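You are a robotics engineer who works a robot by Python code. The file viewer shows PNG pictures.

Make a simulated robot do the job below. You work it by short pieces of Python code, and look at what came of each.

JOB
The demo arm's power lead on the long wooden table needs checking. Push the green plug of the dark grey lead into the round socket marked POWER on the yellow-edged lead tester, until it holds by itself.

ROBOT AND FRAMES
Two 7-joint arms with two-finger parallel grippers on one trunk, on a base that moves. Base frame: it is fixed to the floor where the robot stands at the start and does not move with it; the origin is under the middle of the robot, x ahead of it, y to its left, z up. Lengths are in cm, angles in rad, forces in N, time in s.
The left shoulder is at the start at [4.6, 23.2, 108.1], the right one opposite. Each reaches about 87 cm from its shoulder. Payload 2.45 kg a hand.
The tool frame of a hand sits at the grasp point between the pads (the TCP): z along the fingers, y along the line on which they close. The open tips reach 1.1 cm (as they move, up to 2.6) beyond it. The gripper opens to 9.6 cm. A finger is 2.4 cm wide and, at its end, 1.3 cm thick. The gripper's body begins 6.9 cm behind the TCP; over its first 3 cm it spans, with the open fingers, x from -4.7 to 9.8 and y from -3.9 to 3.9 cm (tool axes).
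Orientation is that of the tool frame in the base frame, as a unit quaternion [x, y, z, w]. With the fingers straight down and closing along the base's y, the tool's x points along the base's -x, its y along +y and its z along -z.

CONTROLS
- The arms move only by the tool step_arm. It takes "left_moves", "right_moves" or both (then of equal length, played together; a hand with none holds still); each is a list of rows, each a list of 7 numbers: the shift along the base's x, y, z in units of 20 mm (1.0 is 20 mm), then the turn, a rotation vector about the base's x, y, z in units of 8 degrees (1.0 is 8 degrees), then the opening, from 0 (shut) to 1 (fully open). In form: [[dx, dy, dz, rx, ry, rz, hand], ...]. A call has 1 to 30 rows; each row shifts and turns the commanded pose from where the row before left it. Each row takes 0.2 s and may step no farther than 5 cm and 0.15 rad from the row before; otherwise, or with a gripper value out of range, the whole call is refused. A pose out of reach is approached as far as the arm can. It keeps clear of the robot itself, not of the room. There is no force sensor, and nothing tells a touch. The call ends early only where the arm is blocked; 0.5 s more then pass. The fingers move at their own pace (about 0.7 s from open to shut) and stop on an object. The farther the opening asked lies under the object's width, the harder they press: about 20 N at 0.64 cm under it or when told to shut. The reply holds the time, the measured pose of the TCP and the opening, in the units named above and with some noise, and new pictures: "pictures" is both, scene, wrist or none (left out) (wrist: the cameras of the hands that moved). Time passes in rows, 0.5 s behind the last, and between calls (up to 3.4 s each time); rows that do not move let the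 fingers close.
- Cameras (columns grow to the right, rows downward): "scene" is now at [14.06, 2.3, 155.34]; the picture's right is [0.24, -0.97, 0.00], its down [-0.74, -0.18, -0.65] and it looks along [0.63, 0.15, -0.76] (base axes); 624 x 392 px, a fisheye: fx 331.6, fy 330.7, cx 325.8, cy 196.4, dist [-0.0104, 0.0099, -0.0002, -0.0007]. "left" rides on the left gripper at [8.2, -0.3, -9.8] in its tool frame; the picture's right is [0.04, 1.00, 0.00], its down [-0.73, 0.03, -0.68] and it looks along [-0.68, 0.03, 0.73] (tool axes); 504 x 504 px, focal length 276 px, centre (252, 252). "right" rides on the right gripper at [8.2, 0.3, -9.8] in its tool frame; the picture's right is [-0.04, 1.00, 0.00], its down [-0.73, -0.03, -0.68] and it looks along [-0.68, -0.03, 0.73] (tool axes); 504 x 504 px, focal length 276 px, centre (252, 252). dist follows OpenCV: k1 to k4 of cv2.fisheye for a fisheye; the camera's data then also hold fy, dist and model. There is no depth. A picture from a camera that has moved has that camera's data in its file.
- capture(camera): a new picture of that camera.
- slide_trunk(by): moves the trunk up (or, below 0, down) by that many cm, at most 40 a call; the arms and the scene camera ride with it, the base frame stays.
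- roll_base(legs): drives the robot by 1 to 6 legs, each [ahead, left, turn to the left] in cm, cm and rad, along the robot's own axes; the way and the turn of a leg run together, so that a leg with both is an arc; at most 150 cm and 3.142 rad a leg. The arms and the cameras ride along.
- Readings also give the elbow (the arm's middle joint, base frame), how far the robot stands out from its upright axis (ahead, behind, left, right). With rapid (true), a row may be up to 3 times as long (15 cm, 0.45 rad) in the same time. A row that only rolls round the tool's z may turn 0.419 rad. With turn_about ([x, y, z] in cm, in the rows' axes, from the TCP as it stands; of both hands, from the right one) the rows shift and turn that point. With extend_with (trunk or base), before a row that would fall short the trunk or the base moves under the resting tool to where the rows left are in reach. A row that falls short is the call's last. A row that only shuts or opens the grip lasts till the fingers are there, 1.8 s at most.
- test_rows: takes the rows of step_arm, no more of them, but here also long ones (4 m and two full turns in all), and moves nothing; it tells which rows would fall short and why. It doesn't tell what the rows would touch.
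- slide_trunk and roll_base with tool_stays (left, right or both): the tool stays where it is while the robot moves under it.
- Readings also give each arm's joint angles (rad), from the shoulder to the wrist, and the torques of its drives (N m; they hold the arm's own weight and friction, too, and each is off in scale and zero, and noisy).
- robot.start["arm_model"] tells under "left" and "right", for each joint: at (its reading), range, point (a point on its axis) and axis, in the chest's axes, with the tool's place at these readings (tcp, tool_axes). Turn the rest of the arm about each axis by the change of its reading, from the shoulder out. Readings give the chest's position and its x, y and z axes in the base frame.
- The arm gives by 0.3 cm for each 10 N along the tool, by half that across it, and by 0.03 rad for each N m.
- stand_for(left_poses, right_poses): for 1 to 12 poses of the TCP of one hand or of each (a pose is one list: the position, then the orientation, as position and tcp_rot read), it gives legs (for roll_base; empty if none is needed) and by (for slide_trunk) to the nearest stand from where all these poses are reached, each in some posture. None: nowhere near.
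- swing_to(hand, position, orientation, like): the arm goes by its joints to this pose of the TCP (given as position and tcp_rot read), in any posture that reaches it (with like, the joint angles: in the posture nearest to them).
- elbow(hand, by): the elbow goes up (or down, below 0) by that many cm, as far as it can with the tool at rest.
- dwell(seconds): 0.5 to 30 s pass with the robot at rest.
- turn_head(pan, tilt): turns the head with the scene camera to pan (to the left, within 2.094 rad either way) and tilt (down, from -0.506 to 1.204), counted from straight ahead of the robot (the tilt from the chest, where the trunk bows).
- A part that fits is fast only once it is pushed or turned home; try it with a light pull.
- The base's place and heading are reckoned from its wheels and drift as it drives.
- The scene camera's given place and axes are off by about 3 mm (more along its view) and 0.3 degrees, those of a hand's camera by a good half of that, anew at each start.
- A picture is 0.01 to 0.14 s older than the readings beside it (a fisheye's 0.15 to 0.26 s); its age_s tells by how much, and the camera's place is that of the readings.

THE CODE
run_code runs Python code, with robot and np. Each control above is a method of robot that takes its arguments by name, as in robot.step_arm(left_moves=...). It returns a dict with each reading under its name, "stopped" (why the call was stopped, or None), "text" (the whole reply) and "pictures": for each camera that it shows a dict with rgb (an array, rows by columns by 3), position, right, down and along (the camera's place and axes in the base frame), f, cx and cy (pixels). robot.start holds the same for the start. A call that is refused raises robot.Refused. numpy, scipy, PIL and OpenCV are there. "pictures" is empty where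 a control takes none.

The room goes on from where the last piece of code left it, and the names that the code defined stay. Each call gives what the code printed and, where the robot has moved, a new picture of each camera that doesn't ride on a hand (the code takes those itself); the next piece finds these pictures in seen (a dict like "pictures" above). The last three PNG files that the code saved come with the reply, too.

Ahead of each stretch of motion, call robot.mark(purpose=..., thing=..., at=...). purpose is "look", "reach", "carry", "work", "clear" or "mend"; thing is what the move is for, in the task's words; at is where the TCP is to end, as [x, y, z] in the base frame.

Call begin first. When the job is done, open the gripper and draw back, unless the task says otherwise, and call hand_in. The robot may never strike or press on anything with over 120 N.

Request:
begin()

```text
The code runs in /workdir/runs/start0.
time: 0.0
left_position: [33.66, 45.74, 101.67]
left_tcp_rot: [-0.001, 1.0, 0.0, -0.001]
left_grip_width: 9.61
left_joint angles: [0.192, 1.543, 0.421, 2.073, 1.791, -2.005, 0.546]
left_joint torques: [6.61, 14.34, 8.0, -1.71, 0.11, -0.08, -0.07]
left_elbow: [7.44, 57.63, 108.24]
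right_position: [38.07, 4.0, 102.99]
right_tcp_rot: [0.0, 1.0, -0.001, -0.001]
right_grip_width: 9.61
right_joint angles: [1.745, 0.141, -1.148, 1.815, -1.412, 1.97, -1.428]
right_joint torques: [17.21, 0.91, 8.86, 0.8, 0.14, 0.01, 0.14]
right_elbow: [38.86, -25.35, 110.81]
trunk travel left (down, up): [-25.0, 31.7]
robot x, y, heading: [0.04, 0.13, -0.001]
stands out: [46.0, 30.6, 64.6, 31.7]
chest position: [2.89, 0.24, 108.14]
chest axes: [[0.9917, -0.0004, -0.1288], [0.0, 1.0, -0.003], [0.1288, 0.003, 0.9917]]
head pan, tilt: [0.237, 0.864]
at 0 s; pictures: scene
```

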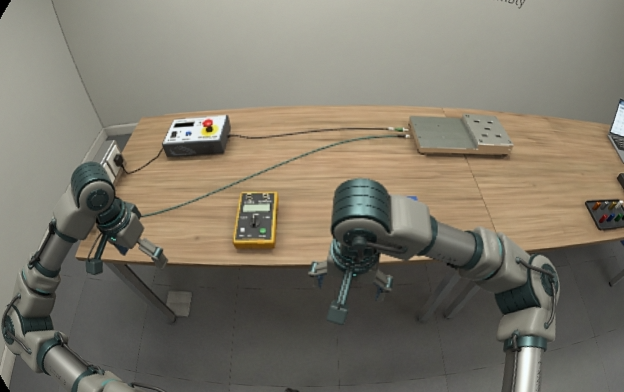

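```python
from PIL import Image
import cv2, json
print({k:(v if k!='pictures' else None) for k,v in robot.start.items()})
def save(p,name,scale=1,crop=None):
    im=Image.fromarray(p['rgb'])
    if crop: im=im.crop(crop)
    im=im.resize((int(im.width*scale),int(im.height*scale)),Image.BICUBIC)
    im.save(name)
def cam(c):
    r=robot.capture(camera=c)
    return r['pictures'][c]
s0=cam('scene'); l0=cam('left'); r0=cam('right')
for p in (s0,l0,r0): print({k:v for k,v in p.items() if k!='rgb'})
save(s0,'s0.png',2.5); save(l0,'l0.png',2); save(r0,'r0.png',2)
```

```text
{'stopped': None, 'text': 'time: 0.0\nleft_position: [33.66, 45.74, 101.67]\nleft_tcp_rot: [-0.001, 1.0, 0.0, -0.001]\nleft_grip_width: 9.61\nleft_joint angles: [0.192, 1.543, 0.421, 2.073, 1.791, -2.005, 0.546]\nleft_joint torques: [6.61, 14.34, 8.0, -1.71, 0.11, -0.08, -0.07]\nleft_elbow: [7.44, 57.63, 108.24]\nright_position: [38.07, 4.0, 102.99]\nright_tcp_rot: [0.0, 1.0, -0.001, -0.001]\nright_grip_width: 9.61\nright_joint angles: [1.745, 0.141, -1.148, 1.815, -1.412, 1.97, -1.428]\nright_joint torques: [17.21, 0.91, 8.86, 0.8, 0.14, 0.01, 0.14]\nright_elbow: [38.86, -25.35, 110.81]\ntrunk travel left (down, up): [-25.0, 31.7]\nrobot x, y, heading: [0.04, 0.13, -0.001]\nstands out: [46.0, 30.6, 64.6, 31.7]\nchest position: [2.89, 0.24, 108.14]\nchest axes: [[0.9917, -0.0004, -0.1288], [0.0, 1.0, -0.003], [0.1288, 0.003, 0.9917]]\nhead pan, tilt: [0.237, 0.864]', 'time': 0.0, 'left_position': [33.66, 45.74, 101.67], 'left_tcp_rot': [-0.001, 1.0, 0.0, -0.001], 'left_grip_width': 9.61, 'left_joint angles': [0.192, 1.543, 0.421, 2.073, 1.791, -2.005, 0.546], 'left_joint torques': [6.61, 14.34, 8.0, -1.71, 0.11, -0.08, -0.07], 'left_elbow': [7.44, 57.63, 108.24], 'right_position': [38.07, 4.0, 102.99], 'right_tcp_rot':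 [0.0, 1.0, -0.001, -0.001], 'right_grip_width': 9.61, 'right_joint angles': [1.745, 0.141, -1.148, 1.815, -1.412, 1.97, -1.428], 'right_joint torques': [17.21, 0.91, 8.86, 0.8, 0.14, 0.01, 0.14], 'right_elbow': [38.86, -25.35, 110.81], 'trunk travel left (down, up)': [-25.0, 31.7], 'robot x, y, heading': [0.04, 0.13, -0.001], 'stands out': [46.0, 30.6, 64.6, 31.7], 'chest position': [2.89, 0.24, 108.14], 'chest axes': [[0.9917, -0.0004, -0.1288], [0.0, 1.0, -0.003], [0.1288, 0.003, 0.9917]], 'head pan, tilt': [0.237, 0.864], 'pictures': None, 'arm_model': {'left': {'at': [0.19146, 1.54357, 0.42045, 2.0731, 1.79071, -2.00626, 0.54576], 'range': [[-1.15192, 2.96706], [-0.40143, 2.56563], [-2.56563, 2.56563], [0.03491, 2.51327], [-2.86234, 2.86234], [-2.00713, 2.00713], [-3.00197, 3.00197]], 'point': [[1.58, 15.81, 0.13], [1.57, 22.91, 0.16], [1.62, 33.2, -0.09], [4.22, 57.25, 1.1], [12.66, 55.13, 7.13], [28.03, 44.95, 18.28], [28.75, 44.98, 12.82]], 'axis': [[0.0004, -1.0, -0.003], [0.981, -0.0002, 0.194], [-0.0049, -0.9997, 0.0237], [0.5775, -0.0221, -0.8161], [-0.7132, 0.4729, -0.5175], [-0.5138, -0.8548, -0.073], [-0.1316, -0.0056, 0.9913]], 'slides': [False, False, False, False, False, False, False], 'tcp': [30.75, 45.06, -2.2], 'tool_axes': [[-0.9913, -0.0002, -0.1316], [-0.0009, 1.0, 0.0055], [0.1316, 0.0056, -0.9913]]}, 'right': {'at': [1.74585, 0.14207, -1.1486, 1.81462, -1.41249, 1.97135, -1.42698], 'range': [[-1.15192, 2.96706], [-0.40143, 2.56563], [-2.56563, 2.56563], [0.03491, 2.51327], [-2.86234, 2.86234], [-2.00713, 2.00713], [-3.00197, 3.00197]], 'point': [[1.59, -16.47, 0.04], [1.59, -23.57, 0.02], [11.62, -25.03, 1.82], [35.19, -25.69, 7.35], [36.25, -16.23, 11.97], [32.31, 3.36, 20.02], [33.04, 3.39, 14.57]], 'axis': [[0.0004, -1.0, -0.003], [0.1778, 0.003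, -0.9841], [0.9742, -0.1418, 0.1756], [-0.2191, -0.4084, 0.8861], [-0.1829, 0.9093, 0.3738], [-0.981, -0.1435, -0.1308], [0.1314, 0.0052, -0.9913]], 'slides': [False, False, False, False, False, False, False], 'tcp': [35.03, 3.47, -0.46], 'tool_axes': [[-0.9913, -0.0001, -0.1314], [-0.0008, 1.0, 0.0051], [0.1314, 0.0052, -0.9913]]}}}
{'position': array([ 14.06,   2.3 , 155.34]), 'right': array([ 0.2359, -0.9718,  0.0021]), 'down': array([-0.7418, -0.1814, -0.6456]), 'along': array([ 0.6278,  0.1508, -0.7637]), 'f': 331.6, 'cx': 325.8, 'cy': 196.4, 'fy': 330.7, 'dist': array([-0.0104,  0.0099, -0.0002, -0.0007]), 'model': 'fisheye', 'age_s': 0.19}
{'position': array([ 25.4 ,  45.34, 111.28]), 'right': array([-0.0413,  0.9992, -0.0012]), 'down': array([0.7347, 0.0312, 0.6777]), 'along': array([ 0.6772,  0.0272, -0.7354]), 'f': 275.8, 'cx': 252.0, 'cy': 252.0, 'age_s': 0.037}
{'position': array([ 30.06,   4.36, 112.77]), 'right': array([ 0.04  ,  0.9992, -0.0025]), 'down': array([ 0.7337, -0.0276,  0.6789]), 'along': array([ 0.6783, -0.0291, -0.7342]), 'f': 275.8, 'cx': 252.0, 'cy': 252.0, 'age_s': 0.031}
at 0 s; pictures: s0.png, l0.png, r0.png
```

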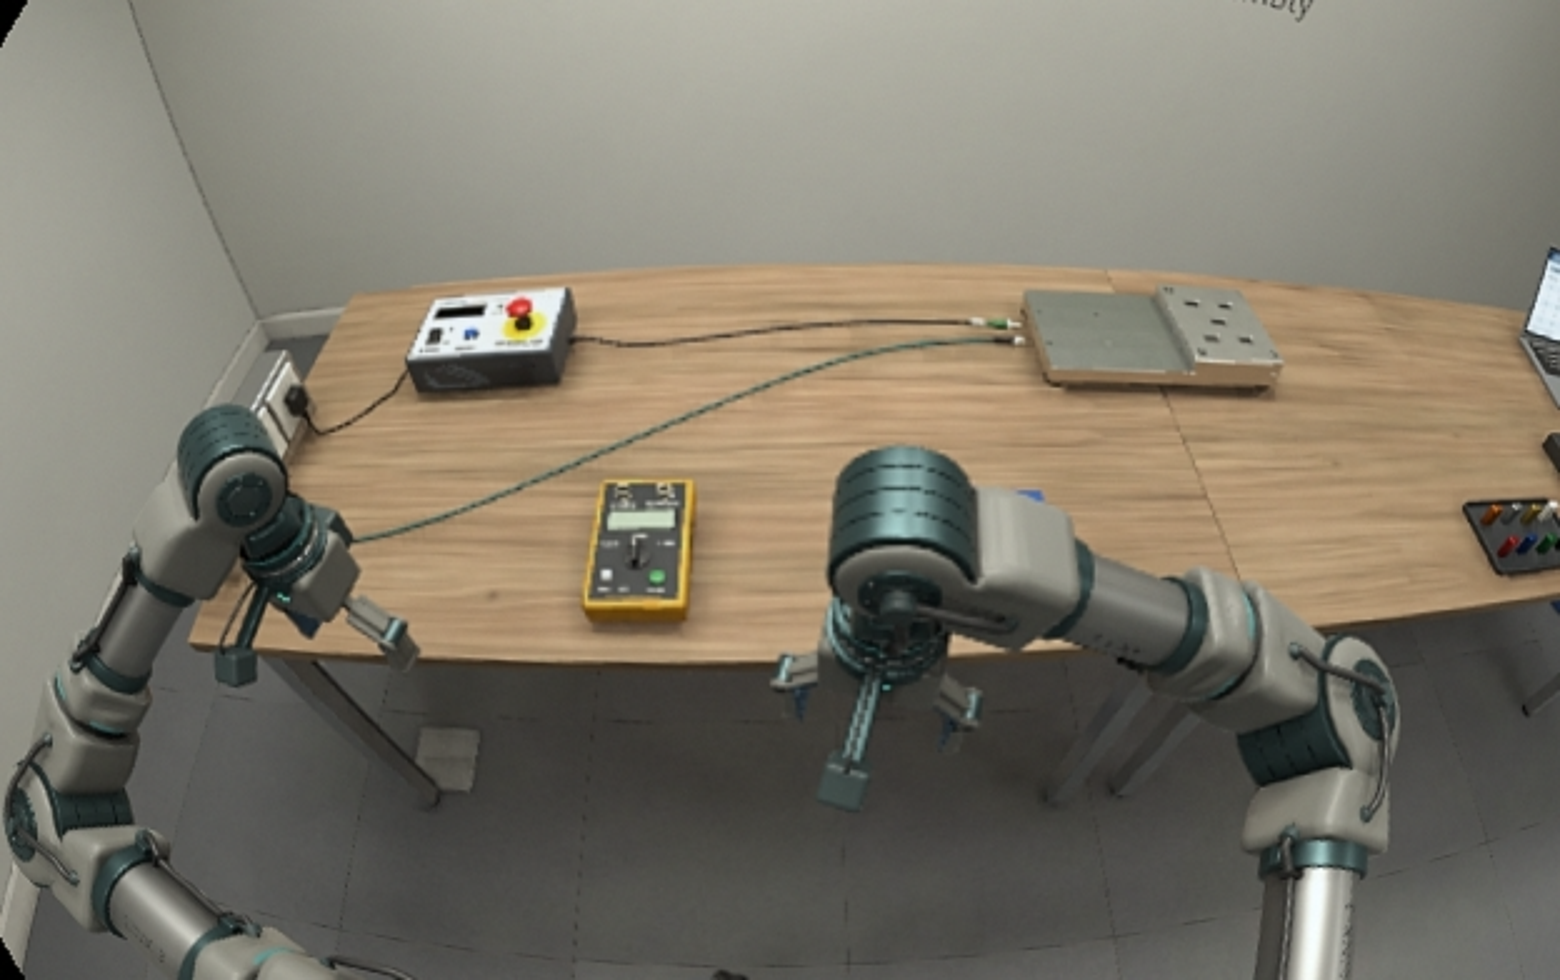

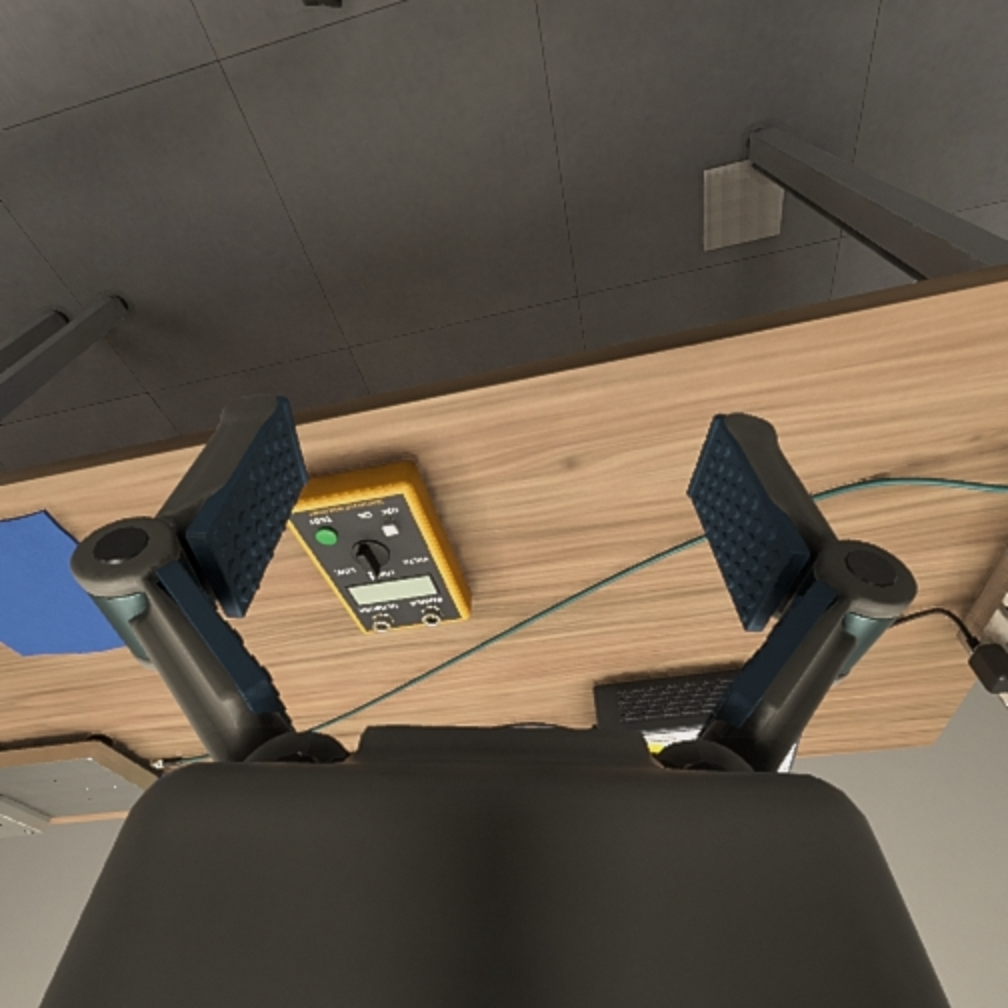

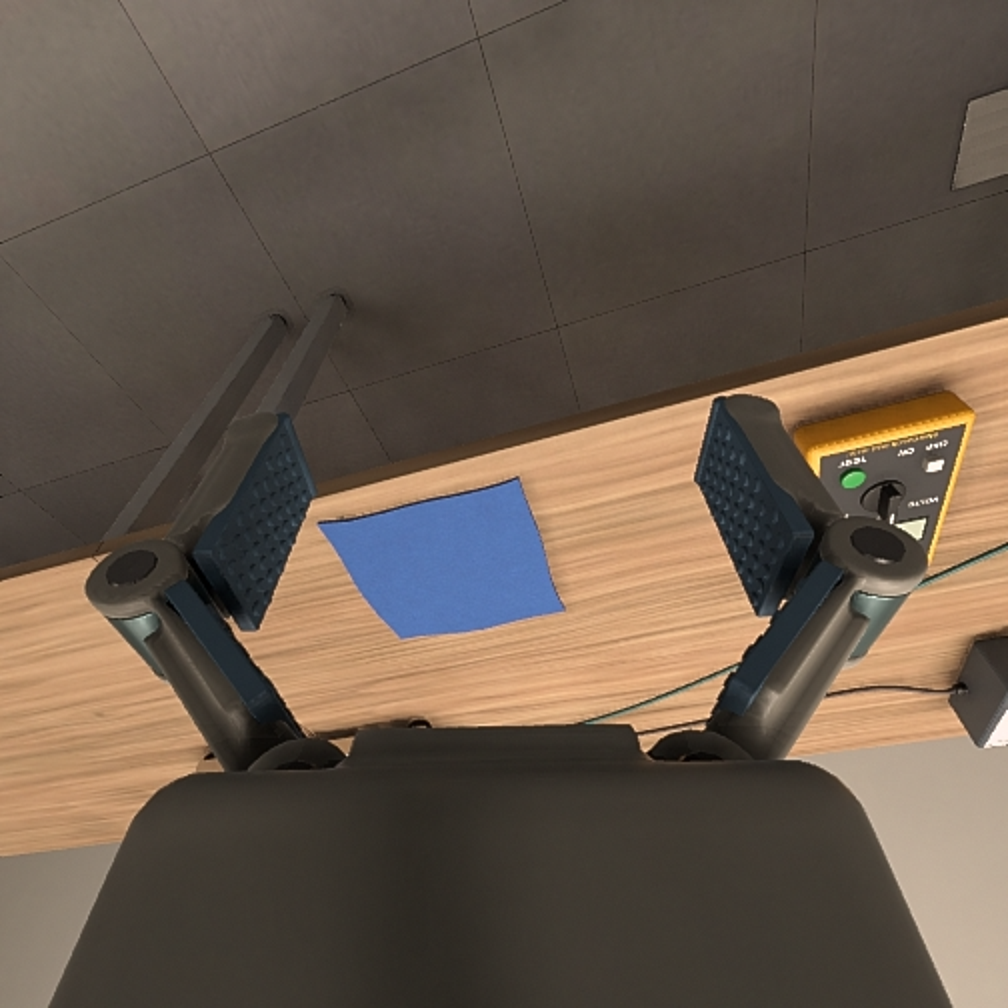

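```python
def avg(c,n=6):
    ps=[cam(c) for i in range(n)]
    p=dict(ps[-1]); p['rgb']=np.mean([q['rgb'].astype(float) for q in ps],0).round().astype(np.uint8)
    for k in ('position','right','down','along'): p[k]=np.mean([q[k] for q in ps],0)
    return p
s0=avg('scene',8); l0=avg('left'); r0=avg('right')
save(s0,'a.png',10,(360,100,460,170)); save(s0,'b.png',10,(215,180,305,260)); save(l0,'c.png',8,(130,215,250,335))
```

```text
at 0 s; pictures: a.png, b.png, c.png
```

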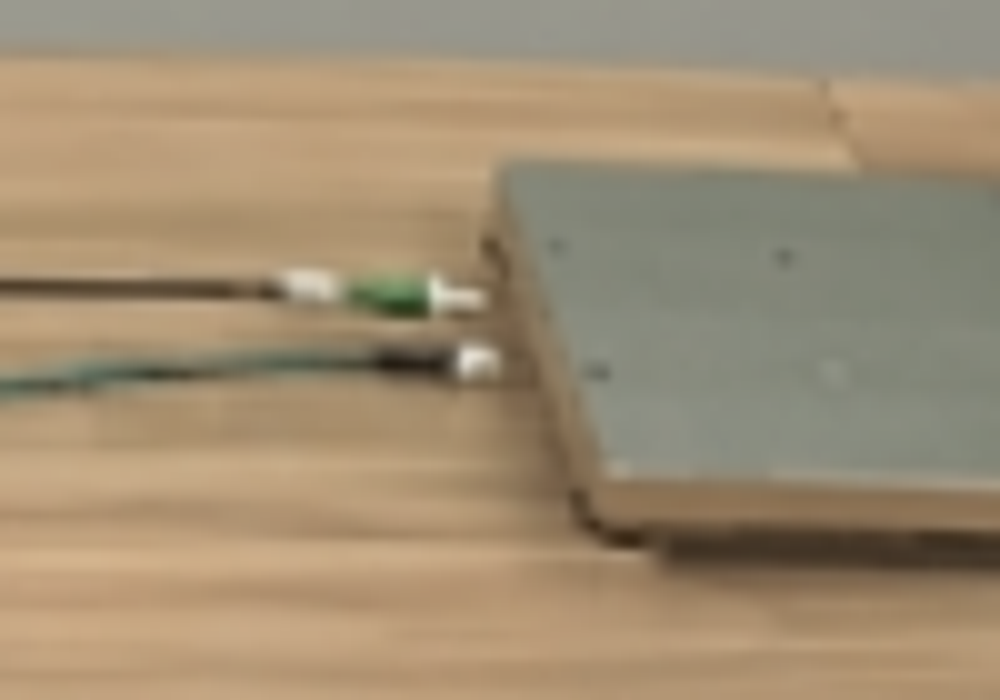

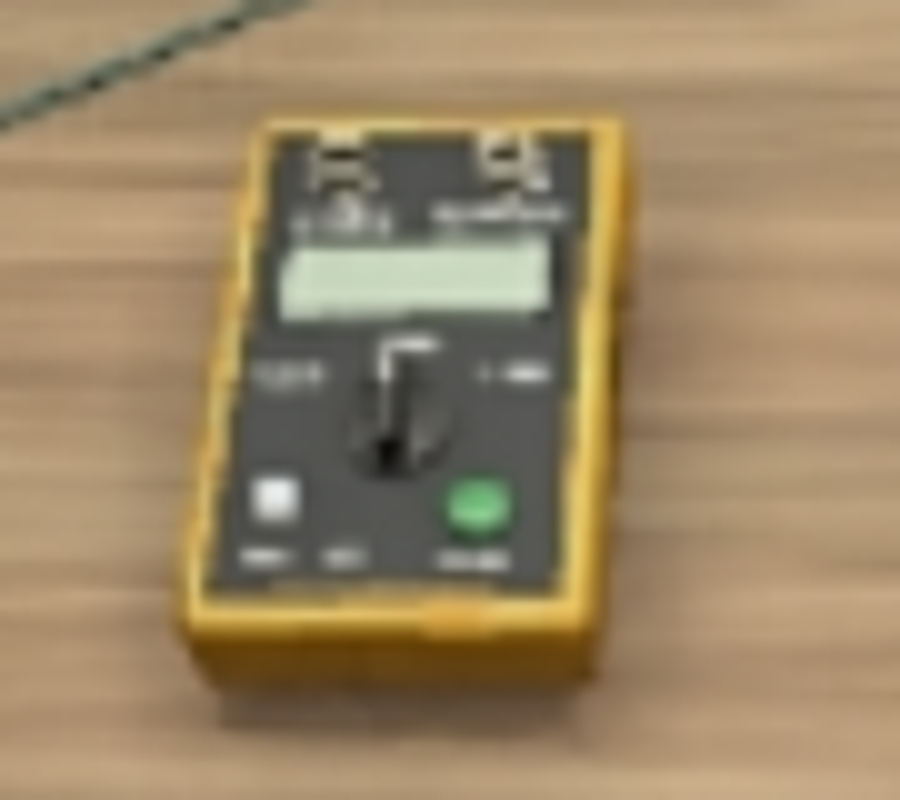

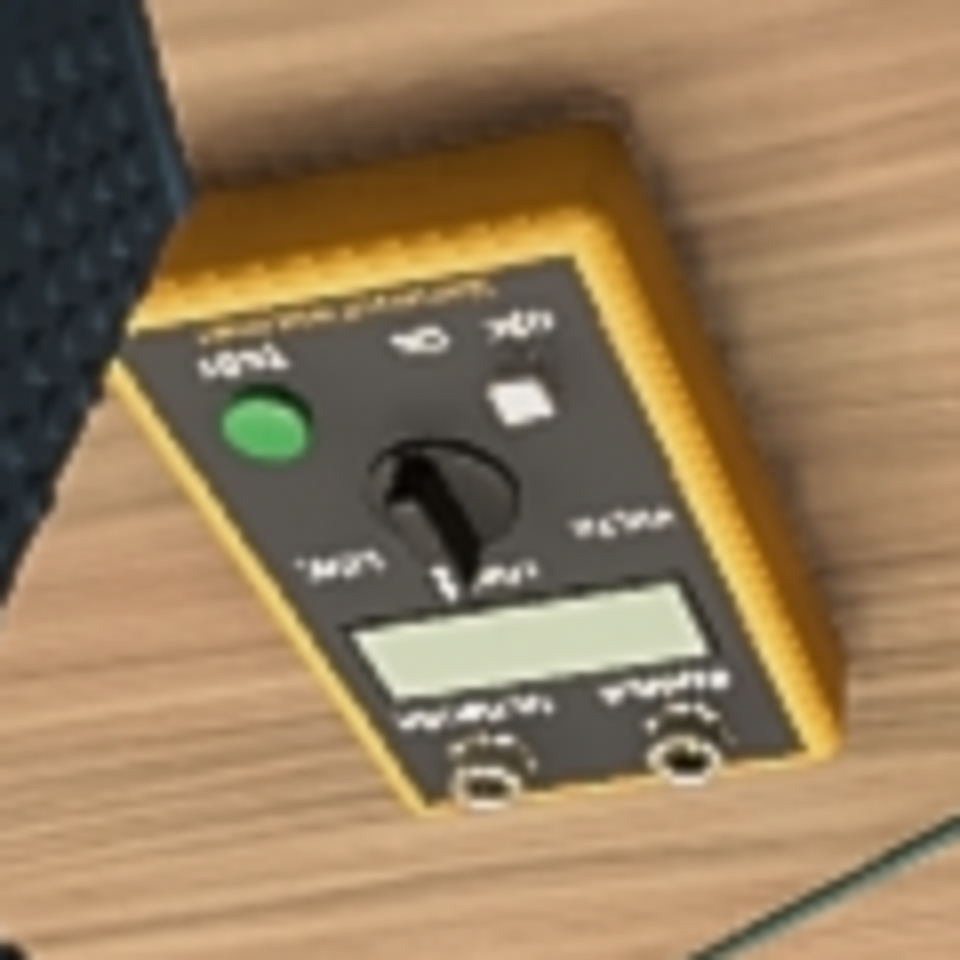

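```python
from scipy.spatial.transform import Rotation as Rot
def ray(p,u,v):
    if p.get('model')=='fisheye':
        K=np.array([[p['f'],0,p['cx']],[0,p['fy'],p['cy']],[0,0,1.]])
        x,y=cv2.fisheye.undistortPoints(np.array([[[u,v]]],float),K,np.array(p['dist'],float))[0,0]
    else:
        x=(u-p['cx'])/p['f']; y=(v-p['cy'])/p['f']
    d=x*p['right']+y*p['down']+p['along']
    return np.array(p['position'],float),d/np.linalg.norm(d)
def proj(p,X):
    d=np.array(X,float)-p['position']; c=np.array([d@p['right'],d@p['down'],d@p['along']])
    if p.get('model')=='fisheye':
        K=np.array([[p['f'],0,p['cx']],[0,p['fy'],p['cy']],[0,0,1.]])
        return cv2.fisheye.distortPoints(np.array([[c[:2]/c[2]]]),K,np.array(p['dist'],float))[0,0]
    return np.array([p['cx']+p['f']*c[0]/c[2],p['cy']+p['f']*c[1]/c[2]])
def tri(*obs):
    A=np.zeros((3,3));b=np.zeros(3);rs=[ray(*o) for o in obs]
    for o,d in rs:
        M=np.eye(3)-np.outer(d,d);A+=M;b+=M@o
    X=np.linalg.solve(A,b)
    return X.round(2),[round(float(np.linalg.norm(np.cross(X-o,d))),2) for o,d in rs]
def onz(p,u,v,z):
    o,d=ray(p,u,v); return (o+d*(z-o[2])/d[2]).round(2)
def cp(x,y,sc,x0,y0): return (x0+x/sc-0.5,y0+y/sc-0.5)
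S=lambda x,y:(s0,*cp(x,y,10,215,180)); L=lambda x,y:(l0,*cp(x,y,8,130,215)); R2=lambda x,y:(r0,*cp(x,y,2,0,0))
print('green',tri(S(478,503),L(266,428),R2(852,480)))
print('white',tri(S(275,497),L(521,402),R2(935,466)))
print('power',tri(S(341,153),L(685,760)))
print('net',tri(S(505,153),L(486,788)))
print('lcd',tri(S(283,318),L(675,585)),tri(S(548,308),L(352,632)))
print('cloth',tri((s0,*cp(1043,491,2.5,0,0)),R2(402,638)))
print('tester bottom corner',tri(S(215,690),L(610,122),R2(950,392)))
print('foot', tri((l0,*cp(705,250,2,0,0)),(r0,*cp(952,190,2,0,0)),(s0,*cp(479,729,2.5,0,0))))
for z in (74,75,76):
    print(z,'plug',[onz(s0,*cp(x,y,10,360,100),z) for x,y in ((280,287),(345,292),(430,296),(487,298))], 'other',[onz(s0,*cp(x,y,10,360,100),z) for x,y in ((380,362),(498,362))])
```

```text
green (array([60.4 , 31.59, 78.4 ]), [0.58, 0.33, 0.27])
white (array([58.87, 37.26, 78.8 ]), [0.55, 0.28, 0.29])
power (array([71.13, 40.14, 79.25]), [0.45, 0.45])
net (array([72.3 , 35.12, 79.37]), [0.41, 0.41])
lcd (array([65.48, 40.01, 78.27]), [0.33, 0.33]) (array([67.73, 32.25, 78.24]), [0.42, 0.42])
cloth (array([ 88.92, -10.98,  73.24]), [0.1, 0.1])
tester bottom corner (array([54.76, 38.75, 74.41]), [0.3, 0.18, 0.13])
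foot (array([60.22, 86.02, -1.14]), [0.5, 0.9, 1.39])
74 plug [array([121.83,   2.75,  74.  ]), array([1.2225e+02, 1.2000e-01, 7.4000e+01]), array([123.01,  -3.33,  74.  ]), array([123.58,  -5.66,  74.  ])] other [array([118.1 ,  -1.64,  74.  ]), array([119.48,  -6.33,  74.  ])]
75 plug [array([120.5 ,   2.74,  75.  ]), array([120.92,   0.15,  75.  ]), array([121.67,  -3.26,  75.  ]), array([122.23,  -5.57,  75.  ])] other [array([116.82,  -1.59,  75.  ]), array([118.18,  -6.22,  75.  ])]
76 plug [array([119.18,   2.74,  76.  ]), array([119.59,   0.17,  76.  ]), array([120.33,  -3.19,  76.  ]), array([120.88,  -5.47,  76.  ])] other [array([115.54,  -1.54,  76.  ]), array([116.88,  -6.12,  76.  ])]
at 0 s; pictures: none, as the robot has not moved
```

```python
def projN(p,X):
    d=X-p['position']; c=np.stack([d@p['right'],d@p['down'],d@p['along']],-1)
    if p.get('model')=='fisheye':
        r=np.hypot(c[...,0],c[...,1]); th=np.arctan2(r,c[...,2]); k=p['dist']
        td=th*(1+k[0]*th**2+k[1]*th**4+k[2]*th**6+k[3]*th**8)
        return p['cx']+p['f']*td*c[...,0]/r, p['cy']+p['fy']*td*c[...,1]/r
    return p['cx']+p['f']*c[...,0]/c[...,2], p['cy']+p['f']*c[...,1]/c[...,2]
def topdown(p,z,x0,x1,y0,y1,sc,name,grid=10):
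    xs=x1-np.arange(int((x1-x0)*sc))/sc; ys=y1-np.arange(int((y1-y0)*sc))/sc
    X=np.stack(np.broadcast_arrays(xs[:,None],ys[None,:],z),-1).astype(float)
    u,v=projN(p,X)
    im=cv2.remap(p['rgb'],u.astype(np.float32),v.astype(np.float32),cv2.INTER_CUBIC).copy()
    if grid:
        ov=im.copy()
        for x in np.arange(np.ceil(x0/grid)*grid,x1,grid):
            r=int(round((x1-x)*sc)); cv2.line(ov,(0,r),(im.shape[1],r),(0,255,255),1); cv2.putText(im,'%g'%x,(0,r-2),0,0.45,(255,0,0),1); cv2.putText(ov,'%g'%x,(0,r-2),0,0.45,(255,0,0),1)
        for y in np.arange(np.ceil(y0/grid)*grid,y1,grid):
            c=int(round((y1-y)*sc)); cv2.line(ov,(c,0),(c,im.shape[0]),(0,255,255),1); cv2.putText(im,'%g'%y,(c+2,12),0,0.45,(255,0,0),1);cv2.putText(ov,'%g'%y,(c+2,12),0,0.45,(255,0,0),1)
        im=cv2.addWeighted(im,0.7,ov,0.3,0)
    Image.fromarray(im).save(name)
topdown(s0,74.3,20,160,-80,110,7,'a.png')
```

```text
at 0 s; pictures: a.png
```

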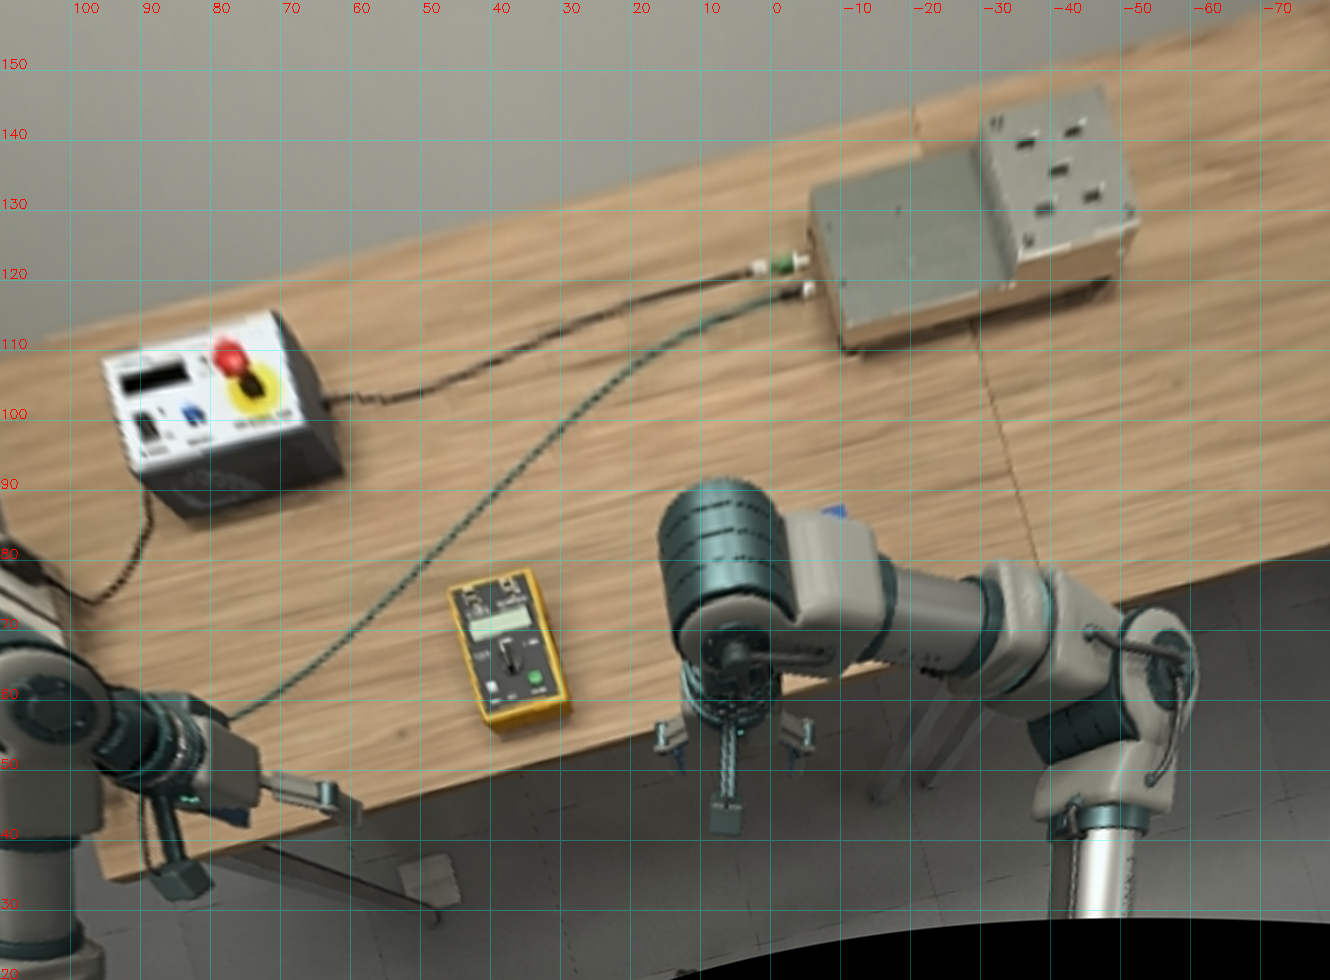

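```python
th=np.radians(15); n=np.array([np.cos(th),np.sin(th),0]); t=np.array([-np.sin(th),np.cos(th),0]); Z=np.array([0,0,1.])
def Q(x,z):
    x=np.array(x,float);z=np.array(z,float);z/=np.linalg.norm(z);x=x-z*(x@z);x/=np.linalg.norm(x)
    return Rot.from_matrix(np.column_stack([x,np.cross(z,x),z]))
for a in (0,15):
    a=np.radians(a)
    Rg=Q(t,-Z*np.cos(a)-t*np.sin(a)); Ri=Q(Z,t*np.cos(a)-Z*np.sin(a))
    pg=[121.5,-1.5,77.3]; pi_=[71.5,38,82.5]
    r=robot.stand_for(right_poses=[pg+list(Rg.as_quat()),pi_+list(Ri.as_quat())]); print(r)
    r=robot.stand_for(right_poses=[pg+list(Rg.as_quat())]); print(r)
    r=robot.stand_for(left_poses=[pg+list(Rg.as_quat())]); print(r)
print('thing',tri((s0,*cp(730,973,2.5,0,0)),(l0,*cp(322,5,2,0,0))))
for nm,o in {'legL':((s0,*cp(432,803,2.5,0,0)),(l0,*cp(757,133,2,0,0))),'leg1':((s0,*cp(1050,797,2.5,0,0)),(l0,*cp(120,300,2,0,0)),(r0,*cp(337,297,2,0,0))),'leg2':((s0,*cp(1115,792,2.5,0,0)),(l0,*cp(60,316,2,0,0)),(r0,*cp(279,318,2,0,0)))}.items():
    X,e=tri(*o); print(nm,X,e,X@n,X@t)
```

```text
{'stopped': None, 'text': 'legs: [[45.0, 0.0, 0.0], [0.0, 0.0, 1.047]]\nby: -10.0', 'legs': [[45.0, 0.0, 0.0], [0.0, 0.0, 1.047]], 'by': -10.0, 'pictures': {}}
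{'stopped': None, 'text': 'legs: [[45.0, 0.0, 0.0], [0.0, 0.0, 1.047]]\nby: -10.0', 'legs': [[45.0, 0.0, 0.0], [0.0, 0.0, 1.047]], 'by': -10.0, 'pictures': {}}
{'stopped': None, 'text': 'legs: [[52.5, -7.5, 0.0], [0.0, 0.0, -0.524]]\nby: -10.0', 'legs': [[52.5, -7.5, 0.0], [0.0, 0.0, -0.524]], 'by': -10.0, 'pictures': {}}
{'stopped': None, 'text': 'legs: [[45.0, 0.0, 0.0], [0.0, 0.0, 1.047]]\nby: -10.0', 'legs': [[45.0, 0.0, 0.0], [0.0, 0.0, 1.047]], 'by': -10.0, 'pictures': {}}
{'stopped': None, 'text': 'legs: [[45.0, 0.0, 0.0], [0.0, 0.0, 1.047]]\nby: -10.0', 'legs': [[45.0, 0.0, 0.0], [0.0, 0.0, 1.047]], 'by': -10.0, 'pictures': {}}
{'stopped': None, 'text': 'legs: [[52.5, -15.0, 0.0], [0.0, 0.0, -0.524]]\nby: 0.0', 'legs': [[52.5, -15.0, 0.0], [0.0, 0.0, -0.524]], 'by': 0.0, 'pictures': {}}
thing (array([27.35, 20.13,  9.07]), [0.07, 0.07])
legL [39.84 85.3   8.04] [0.35, 0.35] 60.5597494666015 72.0821222255731
leg1 [ 74.44 -31.36   0.81] [1.02, 0.53, 0.87] 63.78695325454319 -49.55792362985682
leg2 [ 77.72 -44.41   1.78] [0.59, 0.35, 0.63] 63.57760142618344 -63.01218213086543
at 0 s; pictures: scene
```

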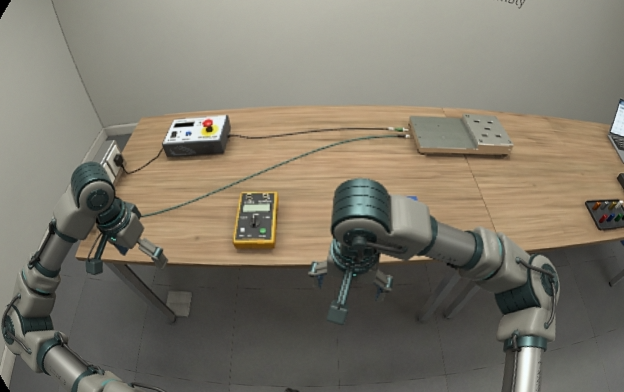

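```python
import time
t0=time.time()
X=np.array([1,0,0.]);Y=np.array([0,1,0.])
for a in (0,15):
  for lean in (0,):
    aa=np.radians(a)
    Rg=Q(Y,-Z*np.cos(aa)-Y*np.sin(aa))
    for x in (70,75,80,85,90,95):
        r=robot.stand_for(right_poses=[[x,-25,77.3]+list(Rg.as_quat())]); print(a,x,r['legs'],r['by'])
print(time.time()-t0)
```

```text
0 70 [[15.0, 0.0, 0.0]] 0.0
0 75 [[15.0, 0.0, 0.0]] -10.0
0 80 [[22.5, 0.0, 0.0]] -10.0
0 85 [[30.0, 0.0, 0.0]] 0.0
0 90 [[30.0, 0.0, 0.0]] -10.0
0 95 [[37.5, 0.0, 0.0]] -10.0
15 70 [[15.0, 0.0, 0.0]] 0.0
15 75 [[15.0, 0.0, 0.0]] -10.0
15 80 [[22.5, 0.0, 0.0]] -10.0
15 85 [[30.0, 0.0, 0.0]] 0.0
15 90 [[30.0, 0.0, 0.0]] -10.0
15 95 [[37.5, 0.0, 0.0]] -10.0
1.8266615867614746
at 0 s; pictures: scene
```

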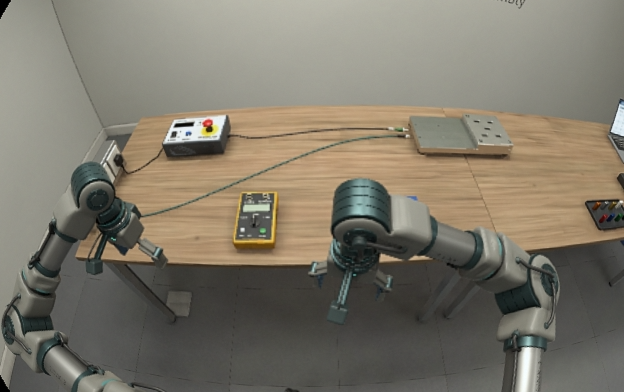

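```python
def rows_for(dp,rv=(0,0,0),g=1.0):
    return [dp[0]/2,dp[1]/2,dp[2]/2]+[np.degrees(x)/8 for x in rv]+[g]
r=robot.test_rows(right_moves=[rows_for([0,-4,-33])]+[rows_for([-2,0,0])]*20); print(r)
r=robot.test_rows(right_moves=[rows_for([0,-29,-26])]+[rows_for([2,0,0])]*25); print(r)
```

```text
{'stopped': None, 'text': "right hand would fall short: row 12, 13, 14, 15, 16, 17, 18, 19, 20, 21 (row 12: the arm would meet the robot's body; short by 0.6 cm and 0.0 rad; no clear posture reaches the last pose from here; it does with the base 10.0 cm ahead and 0.0 to the left; with extend_with the robot looks for a place from which the rows are in reach)", 'right hand would fall short': "row 12, 13, 14, 15, 16, 17, 18, 19, 20, 21 (row 12: the arm would meet the robot's body; short by 0.6 cm and 0.0 rad; no clear posture reaches the last pose from here; it does with the base 10.0 cm ahead and 0.0 to the left; with extend_with the robot looks for a place from which the rows are in reach)", 'pictures': {}}
{'stopped': None, 'text': 'right hand would fall short: row 18, 19, 20, 21, 22, 23, 24, 25, 26 (row 18: joint 7 at its end (1 is at the shoulder); short by 2.0 cm and 0.0 rad; no clear posture reaches the last pose from here; it does with the base 20.0 cm ahead and 0.0 to the left and the trunk moved by -15.0; with extend_with the robot looks for a place from which the rows are in reach)', 'right hand would fall short': 'row 18, 19, 20, 21, 22, 23, 24, 25, 26 (row 18: joint 7 at its end (1 is at the shoulder); short by 2.0 cm and 0.0 rad; no clear posture reaches the last pose from here; it does with the base 20.0 cm ahead and 0.0 to the left and the trunk moved by -15.0; with extend_with the robot looks for a place from which the rows are in reach)', 'pictures': {}}
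at 0 s; pictures: scene
```

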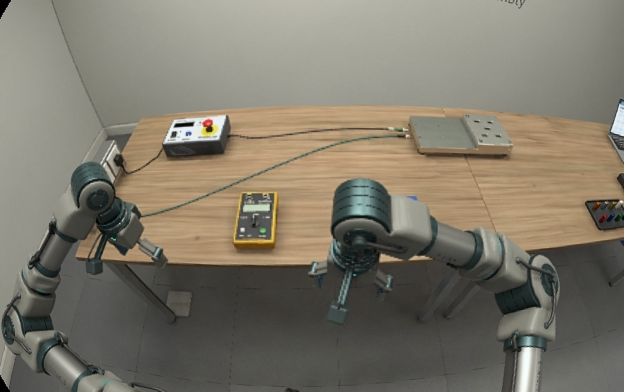

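```python
import re
def first_short(r):
    m=re.search(r'\(row (\d+): ([^;]*); short by ([\d.]+)',r['text'])
    return (int(m.group(1)),m.group(2),float(m.group(3))) if m else None
p0=np.array([38.07,4,102.99])
for z in (100,90,80,72,66,62,56,50):
  out=[]
  for y in (0,-8,-14):
    r=robot.test_rows(right_moves=[rows_for([-8,y-4,0]),rows_for([0,0,z-103])]+[rows_for([-1.5,0,0])]*28)
    f=first_short(r)
    out.append((y,None if f is None else (round(30.07-1.5*(f[0]-2)+f[2],1),f[1][:30])))
  print(z,out)
```

```text
100 [(0, (23.9, "the arm would meet the robot's")), (-8, (23.9, "the arm would meet the robot's")), (-14, (25.8, 'joint 4 at its end (1 is at th'))]
90 [(0, (23.7, "the arm would meet the robot's")), (-8, (26.1, 'joint 4 at its end (1 is at th')), (-14, (29.3, 'joint 4 at its end (1 is at th'))]
80 [(0, (20.7, "the arm would meet the robot's")), (-8, (24.9, 'joint 4 at its end (1 is at th')), (-14, (28.3, 'joint 4 at its end (1 is at th'))]
72 [(0, (16.4, "the arm would meet the robot's")), (-8, (19.7, 'joint 4 at its end (1 is at th')), (-14, (24.1, 'joint 4 at its end (1 is at th'))]
66 [(0, (17.5, "the arm would meet the robot's")), (-8, (8.8, "the arm would meet the robot's")), (-14, (17.1, 'joint 4 at its end (1 is at th'))]
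62 [(0, (18.5, "the arm would meet the robot's")), (-8, (14.3, "the arm would meet the robot's")), (-14, (4.1, "the arm would meet the robot's"))]
56 [(0, (18.5, "the arm would meet the robot's")), (-8, (14.5, "the arm would meet the robot's")), (-14, (6.1, 'joint 3, 5 at its end (1 is at'))]
50 [(0, (19.5, "the arm would meet the robot's")), (-8, (16.3, "the arm would meet the robot's")), (-14, (7.7, 'joint 3, 5 at its end (1 is at'))]
at 0 s; pictures: scene
```

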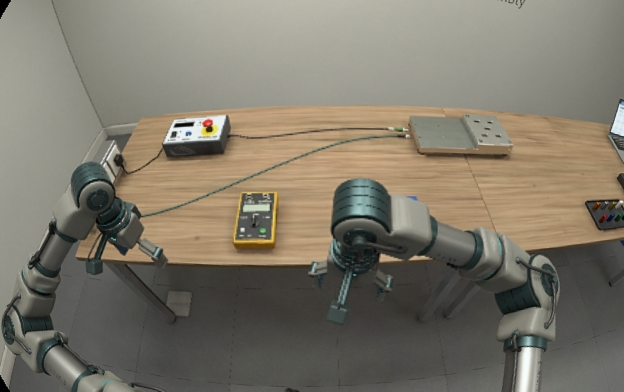

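```python
from scipy.optimize import least_squares
AM=robot.start['arm_model']
def fk(side,q,allp=False):
    m=AM[side]; T=np.eye(4); pts=[]
    for i in range(7):
        pt=np.array(m['point'][i]); ax=np.array(m['axis'][i]); ax=ax/np.linalg.norm(ax)
        pts.append(T[:3,:3]@pt+T[:3,3])
        Rm=Rot.from_rotvec(ax*(q[i]-m['at'][i])).as_matrix()
        A=np.eye(4);A[:3,:3]=Rm;A[:3,3]=pt-Rm@pt; T=T@A
    p=T[:3,:3]@np.array(m['tcp'])+T[:3,3]; Rm=T[:3,:3]@np.array(m['tool_axes']).T
    return (p,Rm,np.array(pts)) if allp else (p,Rm)
C0=np.array(robot.start['chest position']); CA=np.array(robot.start['chest axes']).T
for s in('left','right'):
    p,Rm=fk(s,robot.start[s+'_joint angles']); print(C0+CA@p,Rot.from_matrix(CA@Rm).as_quat())
def chest_at(bx,by,h,dz=0):
    Rz=Rot.from_euler('z',h).as_matrix(); return Rz@C0+np.array([bx,by,dz]),Rz@CA
def ik(side,P,Rt,ch,q0,w=0.02):
    c,A=ch; rg=np.array(AM[side]['range']); q0=np.clip(q0,rg[:,0]+1e-3,rg[:,1]-1e-3)
    def f(q):
        p,Rm=fk(side,q); return np.r_[c+A@p-P,20*Rot.from_matrix(A@Rm@Rt.as_matrix().T).as_rotvec(),w*(q-q0)]
    s=least_squares(f,q0,bounds=(rg[:,0],rg[:,1]))
    p,Rm,pts=fk(side,s.x,True)
    return s.x,np.linalg.norm(s.fun[:6]),(c+pts@A.T)
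# table edge
for z in (73.5,74.5,75.5):
  for nm,p,pts,sc in (('s',s0,[(450,662),(600,663),(750,661),(1400,619)],2.5),('l',l0,[(20,483),(400,401),(600,361),(990,280)],2),('r',r0,[(20,576),(400,474),(600,426),(990,322)],2)):
    E=np.array([onz(p,*cp(x,y,sc,0,0),z) for x,y in pts]); print(z,nm,np.c_[E@n,E@t].round(1).tolist())
```

```text
[ 33.12911467  45.26076552 101.88164537] [-1.87169668e-04  9.99996891e-01  5.38054936e-04  2.42777060e-03]
[ 37.51445621   3.75908266 103.14959886] [-1.38582827e-03  9.99996861e-01  1.97032886e-03  6.89112878e-04]
73.5 s [[57.9, 40.7], [58.4, 21.9], [58.7, 4.7], [58.8, -82.6]]
73.5 l [[58.1, -12.4], [57.5, 23.9], [57.4, 39.7], [57.2, 66.1]]
73.5 r [[59.2, -68.8], [58.2, -22.6], [58.4, -4.0], [57.8, 25.3]]
74.5 s [[57.4, 40.2], [57.9, 21.6], [58.2, 4.6], [58.3, -81.6]]
74.5 l [[57.5, -11.1], [56.9, 24.2], [56.9, 39.7], [56.6, 65.3]]
74.5 r [[58.5, -67.2], [57.5, -22.1], [57.7, -3.9], [57.1, 24.6]]
75.5 s [[56.9, 39.6], [57.3, 21.3], [57.6, 4.6], [57.7, -80.6]]
75.5 l [[57.0, -9.8], [56.3, 24.6], [56.3, 39.6], [56.1, 64.6]]
75.5 r [[57.7, -65.5], [56.8, -21.6], [57.0, -3.9], [56.4, 23.9]]
at 0 s; pictures: none, as the robot has not moved
```

```python
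from scipy.spatial.transform import Slerp
rgR=np.array(AM['right']['range'])
def follow(side,way,ch,q,steps=6,verbose=False):
    rg=np.array(AM[side]['range']); worst=0;marg=9;res=[]
    for (Pa,Ra),(Pb,Rb) in zip(way[:-1],way[1:]):
        sl=Slerp([0,1],Rot.concatenate([Ra,Rb]))
        for s in np.linspace(0,1,steps+1)[1:]:
            q,e,pts=ik(side,Pa+(Pb-Pa)*s,sl(s),ch,q,0.3); q,e,pts=ik(side,Pa+(Pb-Pa)*s,sl(s),ch,q,0.01)
            worst=max(worst,e)
        m=np.minimum(q-rg[:,0],rg[:,1]-q)
        res.append((q.round(2),round(m.min(),2),int(m.argmin())+1,pts[3].round(0),round(e,2)))
    return worst,res
qR0=np.array(robot.start['right_joint angles'])
for a in (0,15):
 for (bn,bt,hrel) in ((42,-10,30),(42,-14,40),(42,-12,50)):
    h=np.radians(15+hrel); B=bn*n+bt*t; ch=chest_at(B[0],B[1],h)
    Rz=Rot.from_euler('z',h); P0=B+Rz.apply([38.07,4,103]); R0=Rz*Rot.from_quat([0,1,0,0])
    aa=np.radians(a); Rg=Q(t,-Z*np.cos(aa)-t*np.sin(aa)); Ri=Q(Z,t*np.cos(aa)-Z*np.sin(aa))
    pg=np.array([121.5,-1.5,77.3]); pi_=np.array([71.5,38,83.])
    w,res=follow('right',[(P0,R0),(pg+10*Z,Rg),(pg,Rg),(pg+12*Z,Rg),(pi_+5*Z,Ri),(pi_,Ri)],ch,qR0,4)
    print(a,bn,bt,hrel,B.round(1),'worst',round(w,2))
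    for i in (0,1,4): print('   ',res[i])
```

```text
0 42 -10 30 [43.2  1.2  0. ] worst 0.0
    (array([ 1.46,  1.11, -1.17,  1.09, -1.75,  1.68, -1.1 ]), np.float64(0.32), 6, array([ 96., -20., 105.]), np.float64(0.0))
    (array([ 1.29,  1.07, -1.2 ,  1.03, -1.74,  1.48, -1.12]), np.float64(0.53), 6, array([ 96., -20., 101.]), np.float64(0.0))
    (array([ 0.5 ,  0.51, -0.94,  1.97, -2.37,  0.18, -0.15]), np.float64(0.49), 5, array([ 82., -13.,  80.]), np.float64(0.0))
0 42 -14 40 [44.2 -2.7  0. ] worst 0.0
    (array([ 1.39,  1.36, -1.18,  1.28, -1.66,  1.64, -0.98]), np.float64(0.37), 6, array([ 98., -23., 106.]), np.float64(0.0))
    (array([ 1.22,  1.33, -1.25,  1.22, -1.62,  1.39, -0.99]), np.float64(0.62), 6, array([ 98., -23., 104.]), np.float64(0.0))
    (array([ 0.4 ,  0.52, -0.79,  2.  , -2.71,  0.21,  0.13]), np.float64(0.16), 5, array([ 84., -13.,  79.]), np.float64(0.0))
0 42 -12 50 [43.7 -0.7  0. ] worst 0.0
    (array([ 1.39,  1.7 , -1.32,  1.37, -1.52,  1.53, -1.03]), np.float64(0.48), 6, array([ 97., -22., 109.]), np.float64(0.0))
    (array([ 1.28,  1.65, -1.51,  1.32, -1.45,  1.24, -1.05]), np.float64(0.77), 6, array([ 98., -21., 108.]), np.float64(0.0))
    (array([ 0.61,  0.95, -1.18,  2.16, -1.02, -0.45, -1.31]), np.float64(0.35), 4, array([95., -7., 89.]), np.float64(0.0))
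15 42 -10 30 [43.2  1.2  0. ] worst 0.0
    (array([ 1.52,  1.03, -1.3 ,  1.1 , -1.93,  1.78, -1.03]), np.float64(0.22), 6, array([ 97., -18., 105.]), np.float64(0.0))
    (array([ 1.36,  0.99, -1.33,  1.03, -1.93,  1.58, -1.01]), np.float64(0.43), 6, array([ 96., -17., 102.]), np.float64(0.0))
    (array([ 0.65,  0.54, -1.  ,  2.07, -2.57,  0.53,  0.19]), np.float64(0.29), 5, array([ 86., -11.,  82.]), np.float64(0.0))
15 42 -14 40 [44.2 -2.7  0. ] worst 0.0
    (array([ 1.46,  1.28, -1.27,  1.28, -1.86,  1.79, -0.91]), np.float64(0.22), 6, array([ 99., -20., 106.]), np.float64(0.0))
    (array([ 1.29,  1.24, -1.33,  1.22, -1.85,  1.56, -0.88]), np.float64(0.45), 6, array([ 99., -20., 103.]), np.float64(0.0))
    (array([ 0.63,  0.63, -0.97,  2.09, -2.8 ,  0.54,  0.45]), np.float64(0.06), 5, array([ 90., -10.,  83.]), np.float64(0.0))
15 42 -12 50 [43.7 -0.7  0. ] worst 0.0
    (array([ 1.42,  1.62, -1.33,  1.4 , -1.76,  1.69, -0.92]), np.float64(0.31), 6, array([ 99., -20., 108.]), np.float64(0.0))
    (array([ 1.28,  1.56, -1.48,  1.35, -1.71,  1.42, -0.88]), np.float64(0.59), 6, array([ 99., -18., 107.]), np.float64(0.0))
    (array([ 0.31,  0.77, -0.66,  2.27, -2.86,  0.56,  0.45]), np.float64(0.0), 5, array([ 90., -10.,  83.]), np.float64(0.0))
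at 0 s; pictures: none, as the robot has not moved
```

```python
def show(r):
    print(r['stopped']); print(r['text'])
robot.mark(purpose="reach",thing="green plug of the dark grey lead",at=[121.5,-1.5,77.5])
r=robot.roll_base(legs=[[41.2,-15.8,0.785]]); show(r)
r=robot.turn_head(pan=-0.45,tilt=0.95); last=r
s1=avg('scene',6); r1=avg('right',6)
save(s1,'a.png',2.5); save(r1,'b.png',2)
```

```text
None
time: 3.2
left_position: [34.96, 57.3, 101.52]
left_tcp_rot: [-0.378, 0.926, -0.001, -0.001]
left_grip_width: 9.61
left_joint angles: [0.192, 1.545, 0.421, 2.072, 1.791, -2.005, 0.545]
left_joint torques: [6.24, 14.91, 8.01, -1.51, 0.18, 0.02, -0.01]
left_elbow: [7.5, 47.46, 108.53]
right_position: [67.03, 30.71, 102.88]
right_tcp_rot: [-0.377, 0.926, -0.002, -0.001]
right_grip_width: 9.61
right_joint angles: [1.745, 0.141, -1.148, 1.813, -1.412, 1.972, -1.428]
right_joint torques: [16.19, 0.59, 8.82, 0.46, 0.19, 0.15, 0.04]
right_elbow: [88.07, 10.18, 110.97]
trunk travel left (down, up): [-25.0, 31.7]
robot x, y, heading: [42.45, 1.27, 0.769]
stands out: [46.0, 30.2, 64.6, 31.7]
chest position: [44.68, 3.4, 108.22]
chest axes: [[0.7096, 0.6928, -0.1286], [-0.6988, 0.7153, -0.0029], [0.0899, 0.092, 0.9917]]
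head pan, tilt: [0.237, 0.864]
at 5 s; pictures: scene, a.png, b.png
```

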